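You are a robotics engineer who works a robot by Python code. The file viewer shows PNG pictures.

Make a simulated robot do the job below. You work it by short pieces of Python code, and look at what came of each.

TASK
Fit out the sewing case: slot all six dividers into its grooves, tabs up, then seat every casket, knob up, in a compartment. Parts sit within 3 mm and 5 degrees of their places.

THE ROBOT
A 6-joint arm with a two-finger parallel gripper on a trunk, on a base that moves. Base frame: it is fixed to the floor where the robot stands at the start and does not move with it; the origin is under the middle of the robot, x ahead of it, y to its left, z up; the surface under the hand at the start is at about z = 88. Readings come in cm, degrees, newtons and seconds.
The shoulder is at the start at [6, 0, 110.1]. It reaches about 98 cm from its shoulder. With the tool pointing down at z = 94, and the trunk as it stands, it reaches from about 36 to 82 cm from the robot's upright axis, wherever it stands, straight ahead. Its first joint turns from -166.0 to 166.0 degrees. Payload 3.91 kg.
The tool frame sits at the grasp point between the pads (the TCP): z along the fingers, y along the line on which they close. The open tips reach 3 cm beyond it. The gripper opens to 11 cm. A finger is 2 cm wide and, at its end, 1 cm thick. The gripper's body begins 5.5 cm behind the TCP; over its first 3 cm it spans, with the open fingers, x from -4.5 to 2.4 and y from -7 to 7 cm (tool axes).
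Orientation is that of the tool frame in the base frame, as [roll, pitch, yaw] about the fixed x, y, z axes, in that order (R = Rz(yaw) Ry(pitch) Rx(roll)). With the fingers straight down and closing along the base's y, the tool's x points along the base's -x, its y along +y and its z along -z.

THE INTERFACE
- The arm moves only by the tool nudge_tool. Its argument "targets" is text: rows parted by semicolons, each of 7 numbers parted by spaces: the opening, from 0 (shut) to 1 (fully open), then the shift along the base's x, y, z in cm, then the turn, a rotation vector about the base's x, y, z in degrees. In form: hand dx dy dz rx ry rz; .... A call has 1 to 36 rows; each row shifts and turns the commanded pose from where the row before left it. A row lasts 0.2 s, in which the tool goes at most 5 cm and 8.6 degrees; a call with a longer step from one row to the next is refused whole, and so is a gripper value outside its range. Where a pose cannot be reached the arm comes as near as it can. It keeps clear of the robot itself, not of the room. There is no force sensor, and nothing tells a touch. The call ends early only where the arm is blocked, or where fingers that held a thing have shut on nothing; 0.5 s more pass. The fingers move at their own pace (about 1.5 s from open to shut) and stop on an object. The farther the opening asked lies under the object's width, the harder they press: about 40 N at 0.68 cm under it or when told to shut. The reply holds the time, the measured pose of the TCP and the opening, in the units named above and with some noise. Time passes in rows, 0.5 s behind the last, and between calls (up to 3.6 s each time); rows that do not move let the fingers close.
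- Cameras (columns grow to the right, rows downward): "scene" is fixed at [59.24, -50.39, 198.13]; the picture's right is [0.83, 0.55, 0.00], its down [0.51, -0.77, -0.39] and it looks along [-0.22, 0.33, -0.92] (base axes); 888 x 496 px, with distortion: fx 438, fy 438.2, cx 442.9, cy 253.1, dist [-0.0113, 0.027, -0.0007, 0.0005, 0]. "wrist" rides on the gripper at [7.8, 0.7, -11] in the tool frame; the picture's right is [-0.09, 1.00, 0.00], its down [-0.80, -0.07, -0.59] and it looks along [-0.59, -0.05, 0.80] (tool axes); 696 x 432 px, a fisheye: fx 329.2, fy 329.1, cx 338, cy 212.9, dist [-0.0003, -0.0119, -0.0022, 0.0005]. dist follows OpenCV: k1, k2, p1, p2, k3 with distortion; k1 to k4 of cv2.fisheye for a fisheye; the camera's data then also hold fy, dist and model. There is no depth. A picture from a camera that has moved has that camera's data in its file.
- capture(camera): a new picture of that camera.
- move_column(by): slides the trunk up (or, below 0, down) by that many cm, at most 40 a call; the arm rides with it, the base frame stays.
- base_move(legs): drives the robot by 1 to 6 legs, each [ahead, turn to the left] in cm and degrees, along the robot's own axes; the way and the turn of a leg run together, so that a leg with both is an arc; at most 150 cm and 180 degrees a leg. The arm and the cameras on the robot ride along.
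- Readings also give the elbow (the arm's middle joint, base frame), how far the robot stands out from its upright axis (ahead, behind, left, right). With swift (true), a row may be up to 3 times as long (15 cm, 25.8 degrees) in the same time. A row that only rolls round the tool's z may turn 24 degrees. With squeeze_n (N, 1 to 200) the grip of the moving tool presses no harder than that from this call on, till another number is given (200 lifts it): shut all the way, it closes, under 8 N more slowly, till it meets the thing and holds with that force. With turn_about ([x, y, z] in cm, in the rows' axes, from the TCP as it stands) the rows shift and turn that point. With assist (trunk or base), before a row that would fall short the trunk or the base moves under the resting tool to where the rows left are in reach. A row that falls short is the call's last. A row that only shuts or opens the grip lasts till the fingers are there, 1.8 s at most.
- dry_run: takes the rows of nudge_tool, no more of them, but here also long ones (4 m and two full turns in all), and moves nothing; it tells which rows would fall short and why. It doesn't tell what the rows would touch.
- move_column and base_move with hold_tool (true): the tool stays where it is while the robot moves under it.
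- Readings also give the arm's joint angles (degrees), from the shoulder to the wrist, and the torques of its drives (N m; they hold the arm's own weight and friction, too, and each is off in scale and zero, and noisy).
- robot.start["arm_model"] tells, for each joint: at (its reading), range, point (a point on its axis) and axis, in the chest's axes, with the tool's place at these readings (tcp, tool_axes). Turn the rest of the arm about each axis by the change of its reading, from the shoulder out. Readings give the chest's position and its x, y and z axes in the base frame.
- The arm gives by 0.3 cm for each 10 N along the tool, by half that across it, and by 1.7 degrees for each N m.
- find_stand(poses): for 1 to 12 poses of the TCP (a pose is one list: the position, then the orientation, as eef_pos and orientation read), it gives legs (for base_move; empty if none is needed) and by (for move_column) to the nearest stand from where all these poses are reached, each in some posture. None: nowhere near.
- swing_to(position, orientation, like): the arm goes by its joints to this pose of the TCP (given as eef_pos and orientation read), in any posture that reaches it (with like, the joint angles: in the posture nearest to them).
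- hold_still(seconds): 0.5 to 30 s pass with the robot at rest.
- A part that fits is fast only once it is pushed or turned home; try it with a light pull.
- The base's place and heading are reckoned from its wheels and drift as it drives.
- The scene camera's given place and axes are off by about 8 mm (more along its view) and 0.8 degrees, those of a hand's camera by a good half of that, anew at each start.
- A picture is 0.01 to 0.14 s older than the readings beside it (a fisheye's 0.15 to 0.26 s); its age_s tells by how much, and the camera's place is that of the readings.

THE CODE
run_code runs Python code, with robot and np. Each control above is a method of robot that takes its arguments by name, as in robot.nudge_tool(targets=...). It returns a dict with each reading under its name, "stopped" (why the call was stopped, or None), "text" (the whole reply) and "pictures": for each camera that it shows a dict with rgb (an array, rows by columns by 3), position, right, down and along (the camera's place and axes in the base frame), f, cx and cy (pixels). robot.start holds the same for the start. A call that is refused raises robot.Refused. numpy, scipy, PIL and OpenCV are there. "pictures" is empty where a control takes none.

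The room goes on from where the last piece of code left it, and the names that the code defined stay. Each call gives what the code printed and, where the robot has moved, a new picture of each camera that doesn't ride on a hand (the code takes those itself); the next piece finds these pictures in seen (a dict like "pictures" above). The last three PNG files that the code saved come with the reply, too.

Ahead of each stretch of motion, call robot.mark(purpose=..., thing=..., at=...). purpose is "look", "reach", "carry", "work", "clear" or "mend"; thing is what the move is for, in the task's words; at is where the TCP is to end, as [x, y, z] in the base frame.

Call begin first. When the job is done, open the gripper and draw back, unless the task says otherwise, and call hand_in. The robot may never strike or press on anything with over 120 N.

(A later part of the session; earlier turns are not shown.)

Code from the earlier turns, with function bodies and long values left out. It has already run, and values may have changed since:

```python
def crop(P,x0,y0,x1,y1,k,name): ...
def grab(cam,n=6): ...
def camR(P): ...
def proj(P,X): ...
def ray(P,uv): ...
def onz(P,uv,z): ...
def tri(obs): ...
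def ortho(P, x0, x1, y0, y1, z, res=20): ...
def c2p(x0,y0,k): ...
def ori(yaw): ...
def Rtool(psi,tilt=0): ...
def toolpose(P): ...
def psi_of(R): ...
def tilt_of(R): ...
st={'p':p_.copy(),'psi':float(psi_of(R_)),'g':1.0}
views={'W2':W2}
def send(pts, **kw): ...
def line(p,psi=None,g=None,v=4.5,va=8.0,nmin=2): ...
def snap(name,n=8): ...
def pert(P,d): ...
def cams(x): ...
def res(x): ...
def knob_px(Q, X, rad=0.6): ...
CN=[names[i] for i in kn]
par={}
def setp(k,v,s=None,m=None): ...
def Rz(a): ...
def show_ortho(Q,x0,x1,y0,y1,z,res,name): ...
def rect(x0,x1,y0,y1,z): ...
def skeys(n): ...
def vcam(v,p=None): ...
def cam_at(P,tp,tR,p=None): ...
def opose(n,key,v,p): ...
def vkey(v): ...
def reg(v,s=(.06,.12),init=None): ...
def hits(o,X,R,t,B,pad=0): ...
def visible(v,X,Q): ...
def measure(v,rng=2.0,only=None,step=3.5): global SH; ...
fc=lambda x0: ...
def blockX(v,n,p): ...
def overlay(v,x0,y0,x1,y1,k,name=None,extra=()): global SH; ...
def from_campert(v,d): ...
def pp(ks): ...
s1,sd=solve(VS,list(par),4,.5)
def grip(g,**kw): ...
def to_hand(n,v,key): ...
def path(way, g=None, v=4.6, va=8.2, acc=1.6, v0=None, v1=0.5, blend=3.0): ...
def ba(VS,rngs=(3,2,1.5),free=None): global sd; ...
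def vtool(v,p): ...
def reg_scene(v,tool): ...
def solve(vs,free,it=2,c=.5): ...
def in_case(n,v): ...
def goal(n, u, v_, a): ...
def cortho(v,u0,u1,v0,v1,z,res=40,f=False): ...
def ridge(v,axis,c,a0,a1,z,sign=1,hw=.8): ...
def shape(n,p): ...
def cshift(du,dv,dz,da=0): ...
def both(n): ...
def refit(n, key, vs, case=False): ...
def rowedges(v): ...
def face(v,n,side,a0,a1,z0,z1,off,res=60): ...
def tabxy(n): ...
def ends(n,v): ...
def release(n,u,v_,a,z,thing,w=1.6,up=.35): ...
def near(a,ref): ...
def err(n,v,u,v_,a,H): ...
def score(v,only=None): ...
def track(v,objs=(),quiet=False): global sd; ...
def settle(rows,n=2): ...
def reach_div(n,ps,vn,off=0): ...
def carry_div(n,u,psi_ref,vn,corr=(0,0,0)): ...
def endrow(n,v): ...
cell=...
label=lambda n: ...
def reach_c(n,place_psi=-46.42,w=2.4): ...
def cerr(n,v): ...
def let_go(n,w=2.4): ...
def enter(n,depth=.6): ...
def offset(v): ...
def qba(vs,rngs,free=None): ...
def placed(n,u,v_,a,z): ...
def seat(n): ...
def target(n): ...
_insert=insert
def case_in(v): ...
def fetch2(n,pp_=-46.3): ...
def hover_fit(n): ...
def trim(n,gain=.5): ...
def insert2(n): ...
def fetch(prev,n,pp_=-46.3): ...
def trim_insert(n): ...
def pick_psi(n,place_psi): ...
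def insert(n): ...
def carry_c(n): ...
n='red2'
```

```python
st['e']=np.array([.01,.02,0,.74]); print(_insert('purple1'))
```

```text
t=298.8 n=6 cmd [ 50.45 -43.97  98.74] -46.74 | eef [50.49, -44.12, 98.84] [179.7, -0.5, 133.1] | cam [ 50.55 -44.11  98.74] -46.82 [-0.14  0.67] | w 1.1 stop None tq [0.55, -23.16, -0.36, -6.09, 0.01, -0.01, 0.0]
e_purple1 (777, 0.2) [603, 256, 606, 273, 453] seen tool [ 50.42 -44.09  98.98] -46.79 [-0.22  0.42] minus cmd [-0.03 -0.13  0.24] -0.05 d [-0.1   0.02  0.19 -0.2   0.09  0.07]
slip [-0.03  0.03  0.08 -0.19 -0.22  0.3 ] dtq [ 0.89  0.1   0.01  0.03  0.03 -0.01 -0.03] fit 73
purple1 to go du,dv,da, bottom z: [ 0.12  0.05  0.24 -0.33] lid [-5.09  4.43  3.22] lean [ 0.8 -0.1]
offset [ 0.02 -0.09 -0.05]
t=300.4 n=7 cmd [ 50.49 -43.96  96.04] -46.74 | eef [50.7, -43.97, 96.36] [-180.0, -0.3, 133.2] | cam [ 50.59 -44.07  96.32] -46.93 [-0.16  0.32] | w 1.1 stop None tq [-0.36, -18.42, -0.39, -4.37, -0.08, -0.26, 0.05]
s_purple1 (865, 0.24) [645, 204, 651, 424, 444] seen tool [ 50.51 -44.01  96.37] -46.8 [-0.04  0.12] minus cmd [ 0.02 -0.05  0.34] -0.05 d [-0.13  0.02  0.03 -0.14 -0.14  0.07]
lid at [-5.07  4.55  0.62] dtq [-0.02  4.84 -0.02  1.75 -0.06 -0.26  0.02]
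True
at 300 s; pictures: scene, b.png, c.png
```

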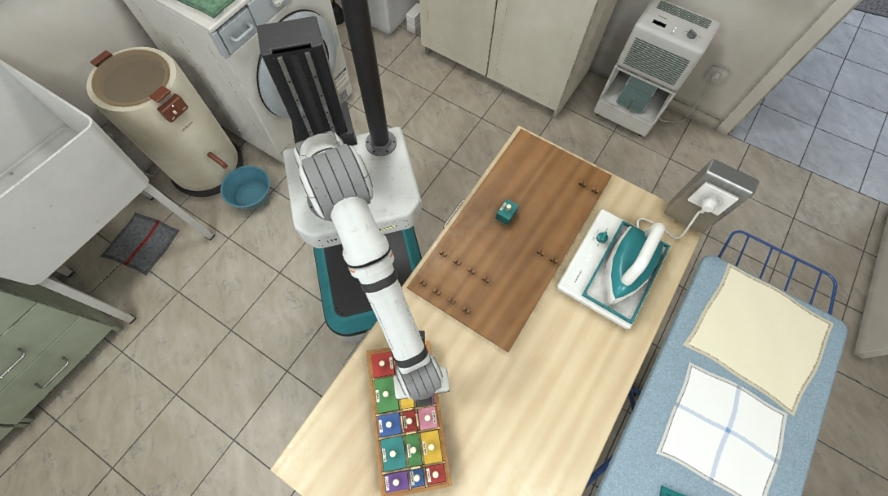

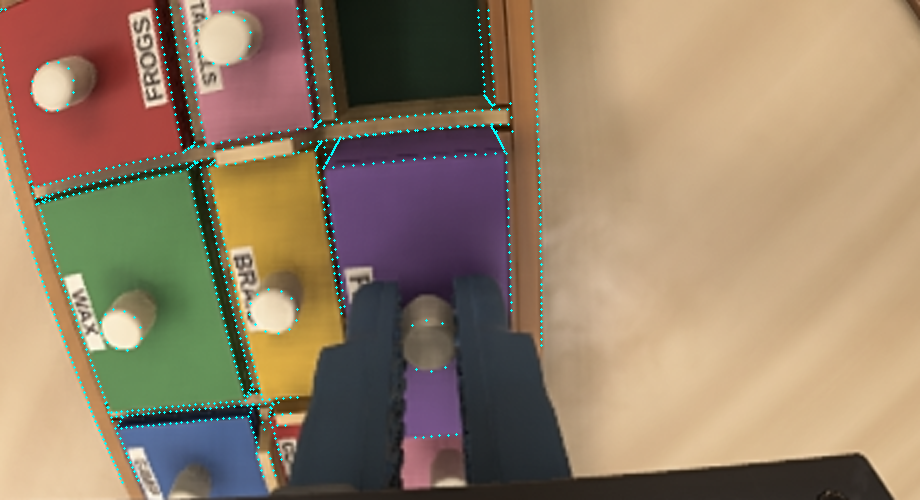

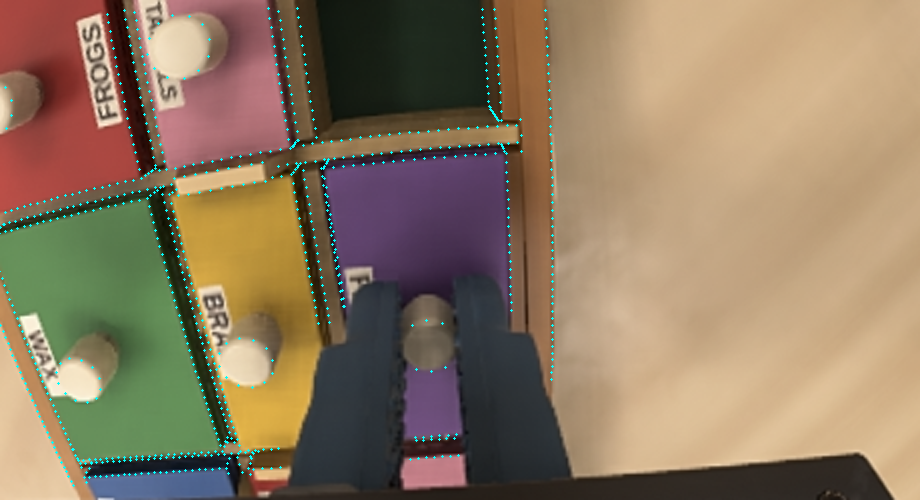

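```python
offs=[np.array([.05,-.05,-.04])]*4
fetch('purple1','teal2')
```

```text
t=301.1 n=2 cmd [ 50.49 -43.96  96.24] -46.74 | eef [50.72, -43.99, 96.34] [-180.0, -0.2, 133.2] | cam [ 50.6  -44.09  96.31] -46.94 [-0.11  0.27] | w 2.41 stop None tq [-0.4, -21.6, -0.33, -4.73, 0.07, -0.12, 0.01]
t=304.9 n=18 cmd [42.33  8.12 95.41] -88.52 | eef [42.04, 8.0, 95.48] [-179.8, -0.1, 91.0] | cam [42.05  8.08 95.27] -88.92 [-0.07  0.19] | w 2.42 stop None tq [-0.03, -19.37, -0.26, -4.64, 0.15, -0.13, -0.05]
p_teal2 (96, 0.25) [54, 54, 32, 53, 47] seen tool [42.18  8.08 95.41] -88.93 [-0.13  0.09] minus cmd [-0.16 -0.04  0.  ] -0.41 d [ 0.13  0.04  0.03 -0.05  0.    0.03]
knob - tool (along, across) [0.05 0.28] tips over lid 0.27
t=305.7 n=2 cmd [42.53  8.12 95.41] -88.52 | eef [42.35, 8.12, 95.46] [-179.8, -0.2, 91.1] | cam [42.3   8.02 95.44] -88.91 [-0.01  0.16] | w 1.11 stop None tq [-0.12, -19.17, -0.42, -4.65, 0.02, -0.04, 0.0]
g_teal2 (93, 0.33) [48, 49, 27, 48, 27] seen tool [42.33  8.07 95.48] -88.9 [-0.11  0.12] minus cmd [-0.2  -0.05  0.07] -0.39 d [ 0.01  0.    0.03 -0.06  0.    0.  ]
[  0.11  -0.01  -3.58 180.2    0.11   0.25]
t=309.4 n=18 cmd [ 45.58 -38.83 100.17] -46.41 | eef [45.62, -38.86, 100.23] [179.8, -0.2, 133.5] | cam [ 45.64 -38.93 100.22] -46.44 [0.05 0.32] | w 1.11 stop None tq [-0.2, -20.04, -0.31, -5.66, 0.09, 0.08, 0.02]
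h_teal2 (509, 0.22) [369, 277, 370, 261, 364] seen tool [ 45.57 -38.89 100.18] -46.37 [-0.01  0.25] minus cmd [-0.01 -0.07  0.01] 0.04 d [-0.06  0.   -0.05 -0.05  0.04  0.1 ]
refit 374 [-0.02 -0.08 -0.  ] [-0.07 -0.01 -0.06 -0.03  0.06  0.1 ] offset [ 0.01 -0.05  0.04]
teal2 to go du,dv,da, bottom z: [ 0.05 -0.04 -0.05  0.7 ] lid [-12.03   4.49   4.25] lean [ 0.5 -0.3]
at 309 s; pictures: scene, d.png, a.png
```

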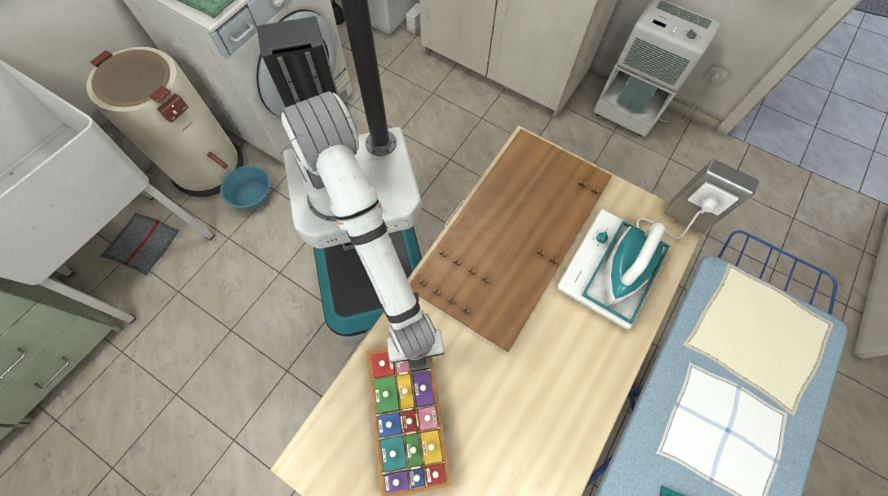

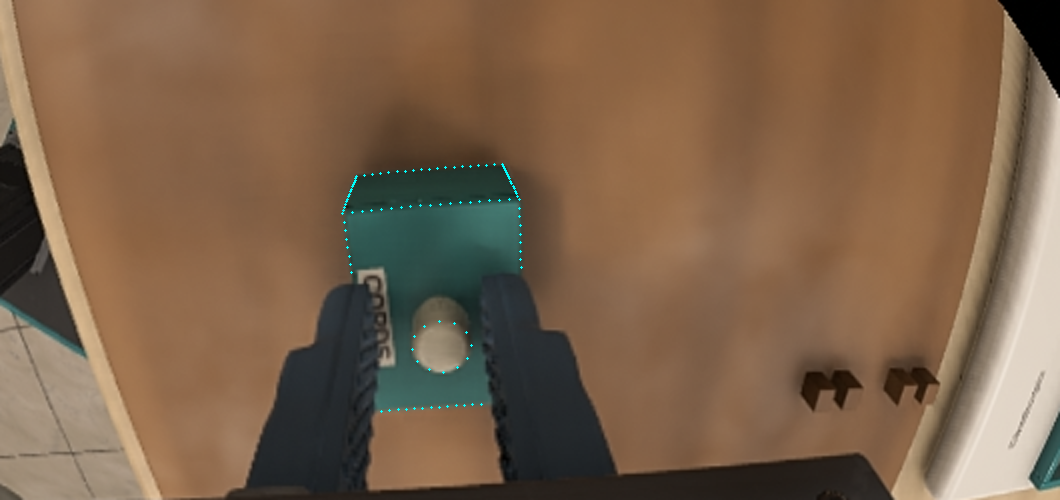

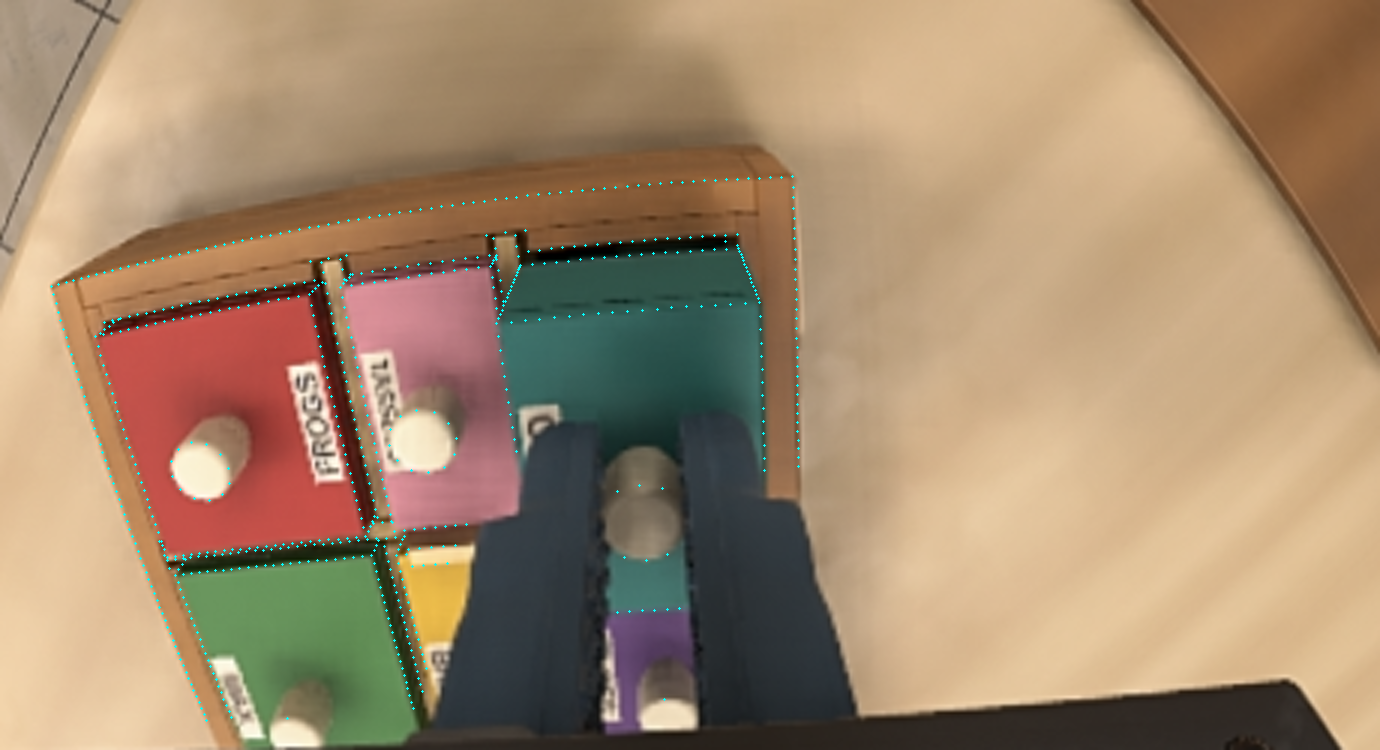

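```python
st['e']=np.array([.04,-.03,0,.75]); print(_insert('teal2'))
```

```text
t=310.7 n=6 cmd [ 45.57 -38.85  98.82] -46.41 | eef [45.44, -39.0, 98.87] [179.7, -0.2, 133.5] | cam [ 45.58 -39.04  98.92] -46.37 [-0.03  0.31] | w 1.11 stop None tq [-0.53, -19.69, -0.38, -5.42, -0.05, -0.06, 0.04]
e_teal2 (512, 0.23) [367, 277, 354, 267, 378] seen tool [ 45.49 -39.03  98.94] -46.43 [-0.02  0.28] minus cmd [-0.08 -0.17  0.12] -0.02 d [-0.02 -0.01  0.04 -0.05  0.04  0.  ]
slip [-0.03  0.03  0.06 -0.07 -0.09  0.03] dtq [-0.33  0.35 -0.07  0.24 -0.14 -0.14  0.02] fit 55
teal2 to go du,dv,da, bottom z: [ 0.04  0.08  0.09 -0.47] lid [-12.02   4.39   3.08] lean [ 0.5 -0.2]
offset [ 0.04 -0.15 -0.02]
t=312.0 n=6 cmd [ 45.59 -38.82  96.15] -46.41 | eef [45.61, -39.05, 96.52] [179.7, -0.1, 133.6] | cam [ 45.51 -38.9   96.54] -46.29 [0.19 0.29] | w 1.11 stop None tq [0.91, -16.35, -0.36, -3.64, -0.46, 0.16, 0.1]
s_teal2 (537, 0.22) [422, 164, 424, 299, 269] seen tool [ 45.44 -39.01  96.48] -46.35 [0.16 0.36] minus cmd [-0.15 -0.19  0.33] 0.06 d [-0.12 -0.03 -0.05  0.08  0.   -0.01]
lid at [-12.06   4.37   0.62] dtq [ 1.11  3.69 -0.05  2.02 -0.55  0.08  0.08]
True
at 312 s; pictures: scene, b.png, c.png
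```

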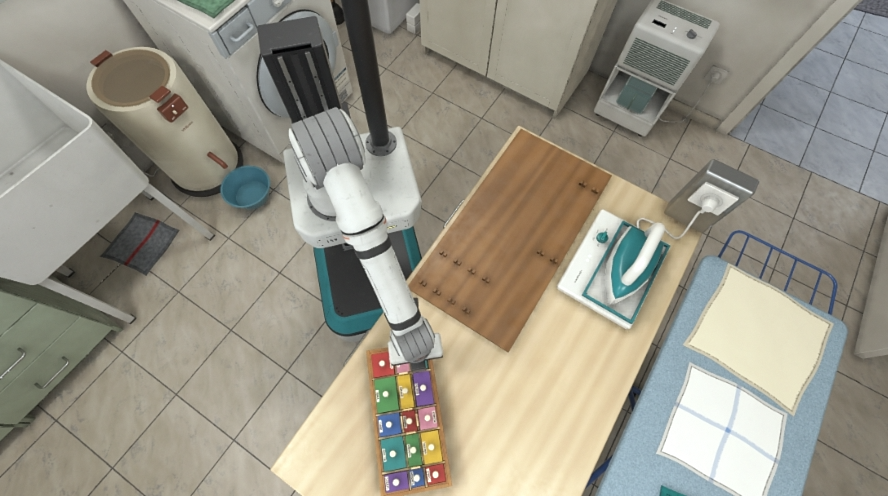

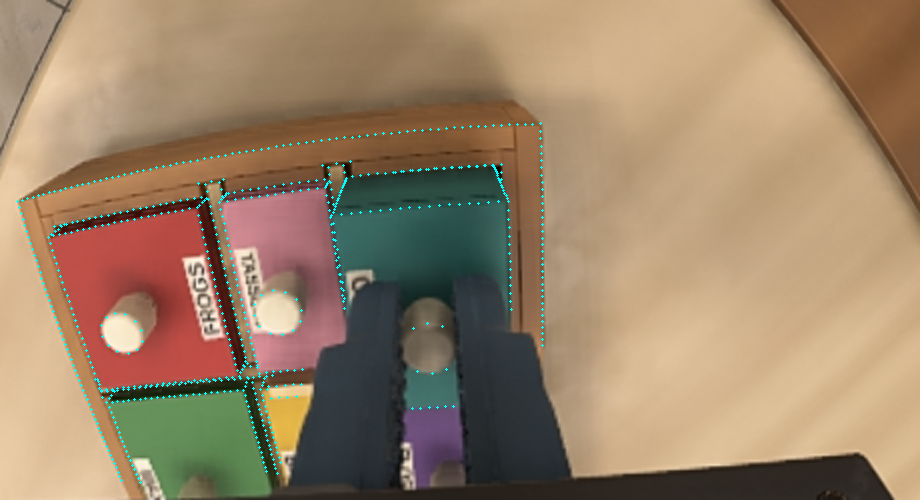

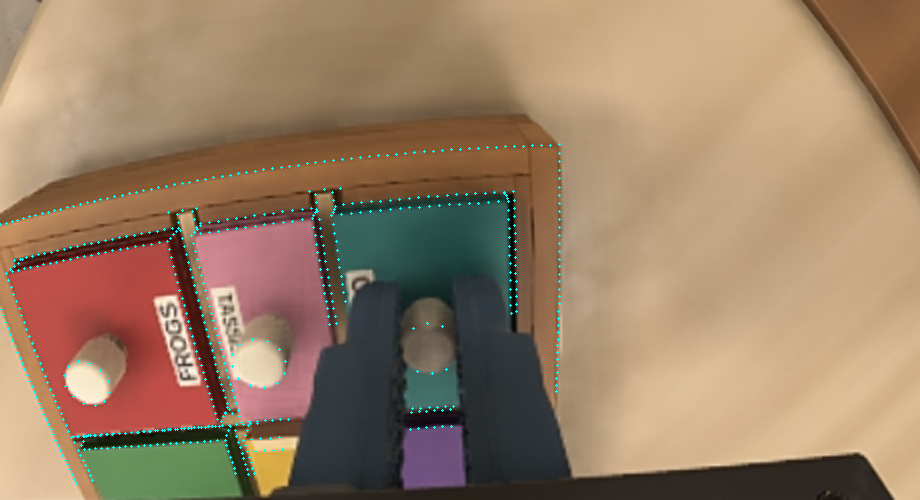

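```python
let_go('teal2')
robot.mark(purpose='clear',thing='sewing case',at=[46,-25,112])
rows=path([(st['p'][0],st['p'][1],103,st['psi']),(46,-25,112,-5)],v0=1.2)
rows=[((1.0 if i>=3 else r_[0]),)+tuple(r_[1:]) for i,r_ in enumerate(rows)]
send(settle(rows,2)); both('Z')
for n in CN:
    q=par[n+'@c']; setp(n+'@c',[q[0],q[1],.6,q[3],0,0],[.2,.2,.4,3,.7,.7])
ks=[n+'@c' for n in CN]; ba(['Z','SZ'],(2,1.5,1.5),ks+['v_Z'])
for n in CN:
    u,v_,a=target(n); q=par[n+'@c']; print(n,cell[n],'off',np.round([q[0]-u,q[1]-v_],2),'lid z',q[2].round(2),'+-',sd[n+'@c'][2].round(2),'turn',round((q[3]-a+90)%180-90,1))
print('case moved',case_in('SZ'))
overlay('Z',40,0,300,250,5,'a.png'); crop(views['SZ'],350,335,470,496,7,'b.png')
```

```text
t=312.7 n=2 cmd [ 45.59 -38.82  96.35] -46.41 | eef [45.54, -38.86, 96.49] [-179.7, -0.1, 133.6] | cam [ 45.46 -38.83  96.39] -46.4 [-0.24 -0.04] | w 2.41 stop None tq [-0.36, -19.59, -0.27, -5.59, 0.02, 0.06, 0.03]
t=315.2 n=12 cmd [ 46. -25. 112.] -5.0 | eef [45.78, -24.96, 112.12] [180.0, 0.1, 174.7] | cam [ 45.87 -25.07 112.08] -5.21 [-0.02  0.09] | w 10.99 stop None tq [0.28, -14.72, -0.31, -6.69, 0.1, 0.02, -0.01]
Z (760, 0.18) [635, 624, 636, 631, 636] seen tool [ 45.75 -25.   112.1 ] -5.1 [0.04 0.01] minus cmd [-0.25  0.    0.1 ] -0.1 d [-0.07  0.02  0.   -0.04 -0.    0.16]
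{'Z': (897, 0.13), 'SZ': (930, 0.27)}
purple1 (1, 2, 0) off [-0.02  0.09] lid z 0.59 +- 0.05 turn 1.3
green1 (3, 1, 0) off [-0.04  0.03] lid z 0.64 +- 0.04 turn -0.3
pink1 (0, 1, 0) off [-0.01  0.05] lid z 0.61 +- 0.05 turn 0.1
red1 (4, 2, 90) off [0.01 0.1 ] lid z 0.67 +- 0.39 turn 0.1
blue1 (2, 0, 90) off [ 0.   -0.06] lid z 0.58 +- 0.03 turn 1.0
pink2 (2, 2, 0) off [0.02 0.08] lid z 0.6 +- 0.05 turn -0.3
teal2 (0, 2, 0) off [-0.05 -0.06] lid z 0.62 +- 0.05 turn 0.2
blue2 (4, 1, 0) off [-0.01  0.01] lid z 0.58 +- 0.06 turn 1.0
teal3 (3, 0, 0) off [0.   0.04] lid z 0.58 +- 0.03 turn 0.4
green2 (1, 0, 0) off [-0.04 -0.01] lid z 0.62 +- 0.04 turn 0.2
yellow1 (3, 2, 0) off [ 0.06 -0.02] lid z 0.52 +- 0.07 turn -0.3
red2 (0, 0, 0) off [ 0.05 -0.04] lid z 0.63 +- 0.04 turn 0.1
red3 (2, 1, 0) off [ 0.01 -0.03] lid z 0.61 +- 0.04 turn -0.2
yellow2 (1, 1, 0) off [ 0.07 -0.08] lid z 0.52 +- 0.04 turn -0.1
purple2 (4, 0, 90) off [0.05 0.05] lid z 0.6 +- 0.04 turn -0.1
case moved [ 0.02 -0.02 -0.32]
at 315 s; pictures: scene, a.png, b.png
```

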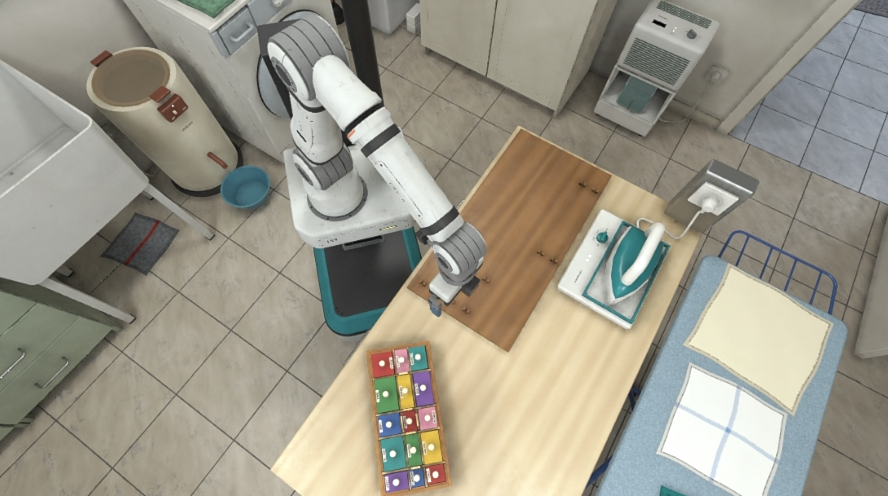

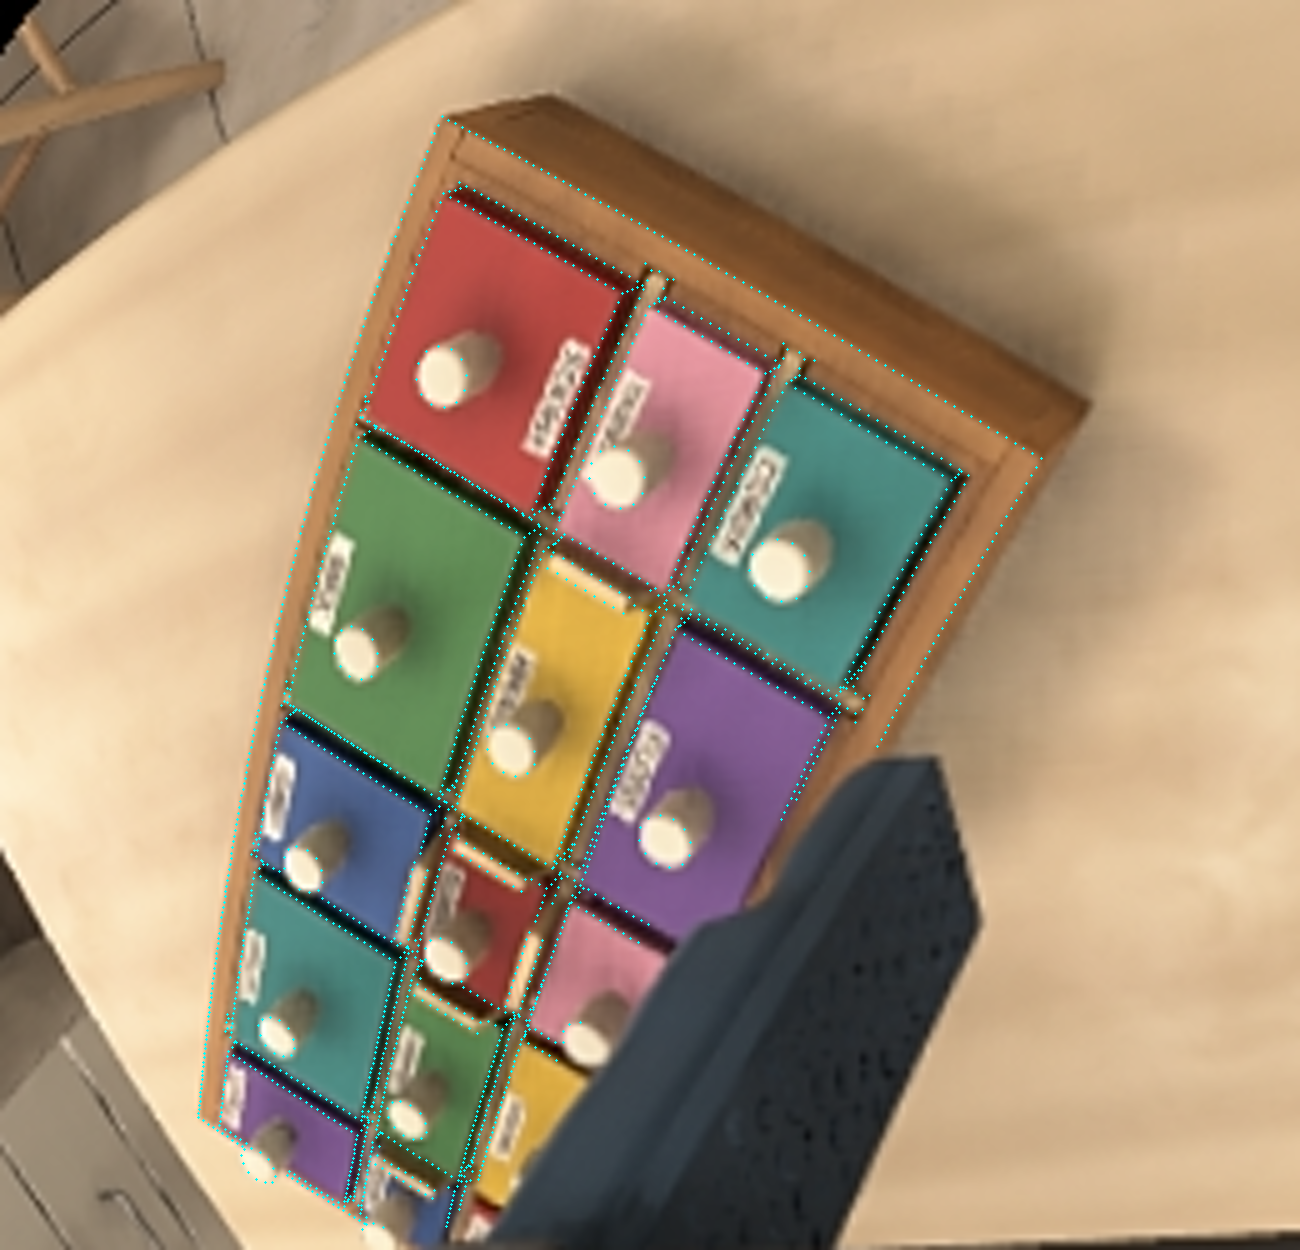

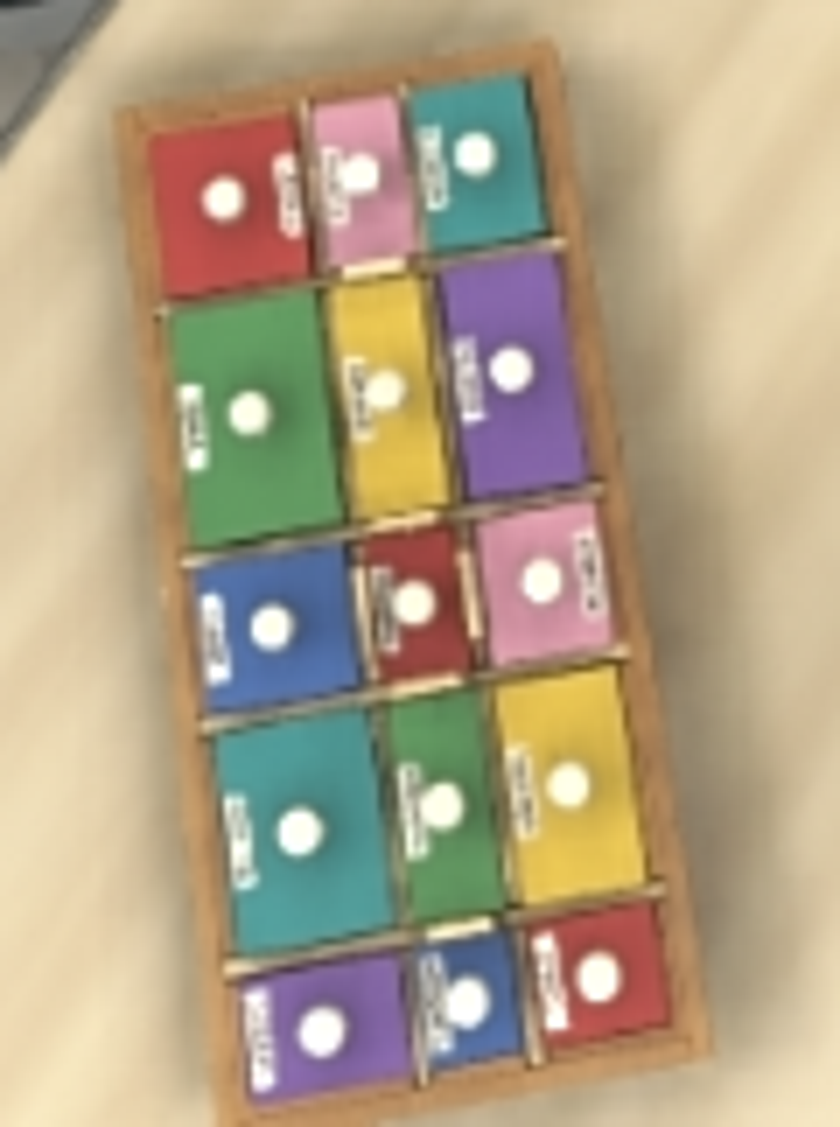

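Request:
hand_in()

```text
Handed in.
```

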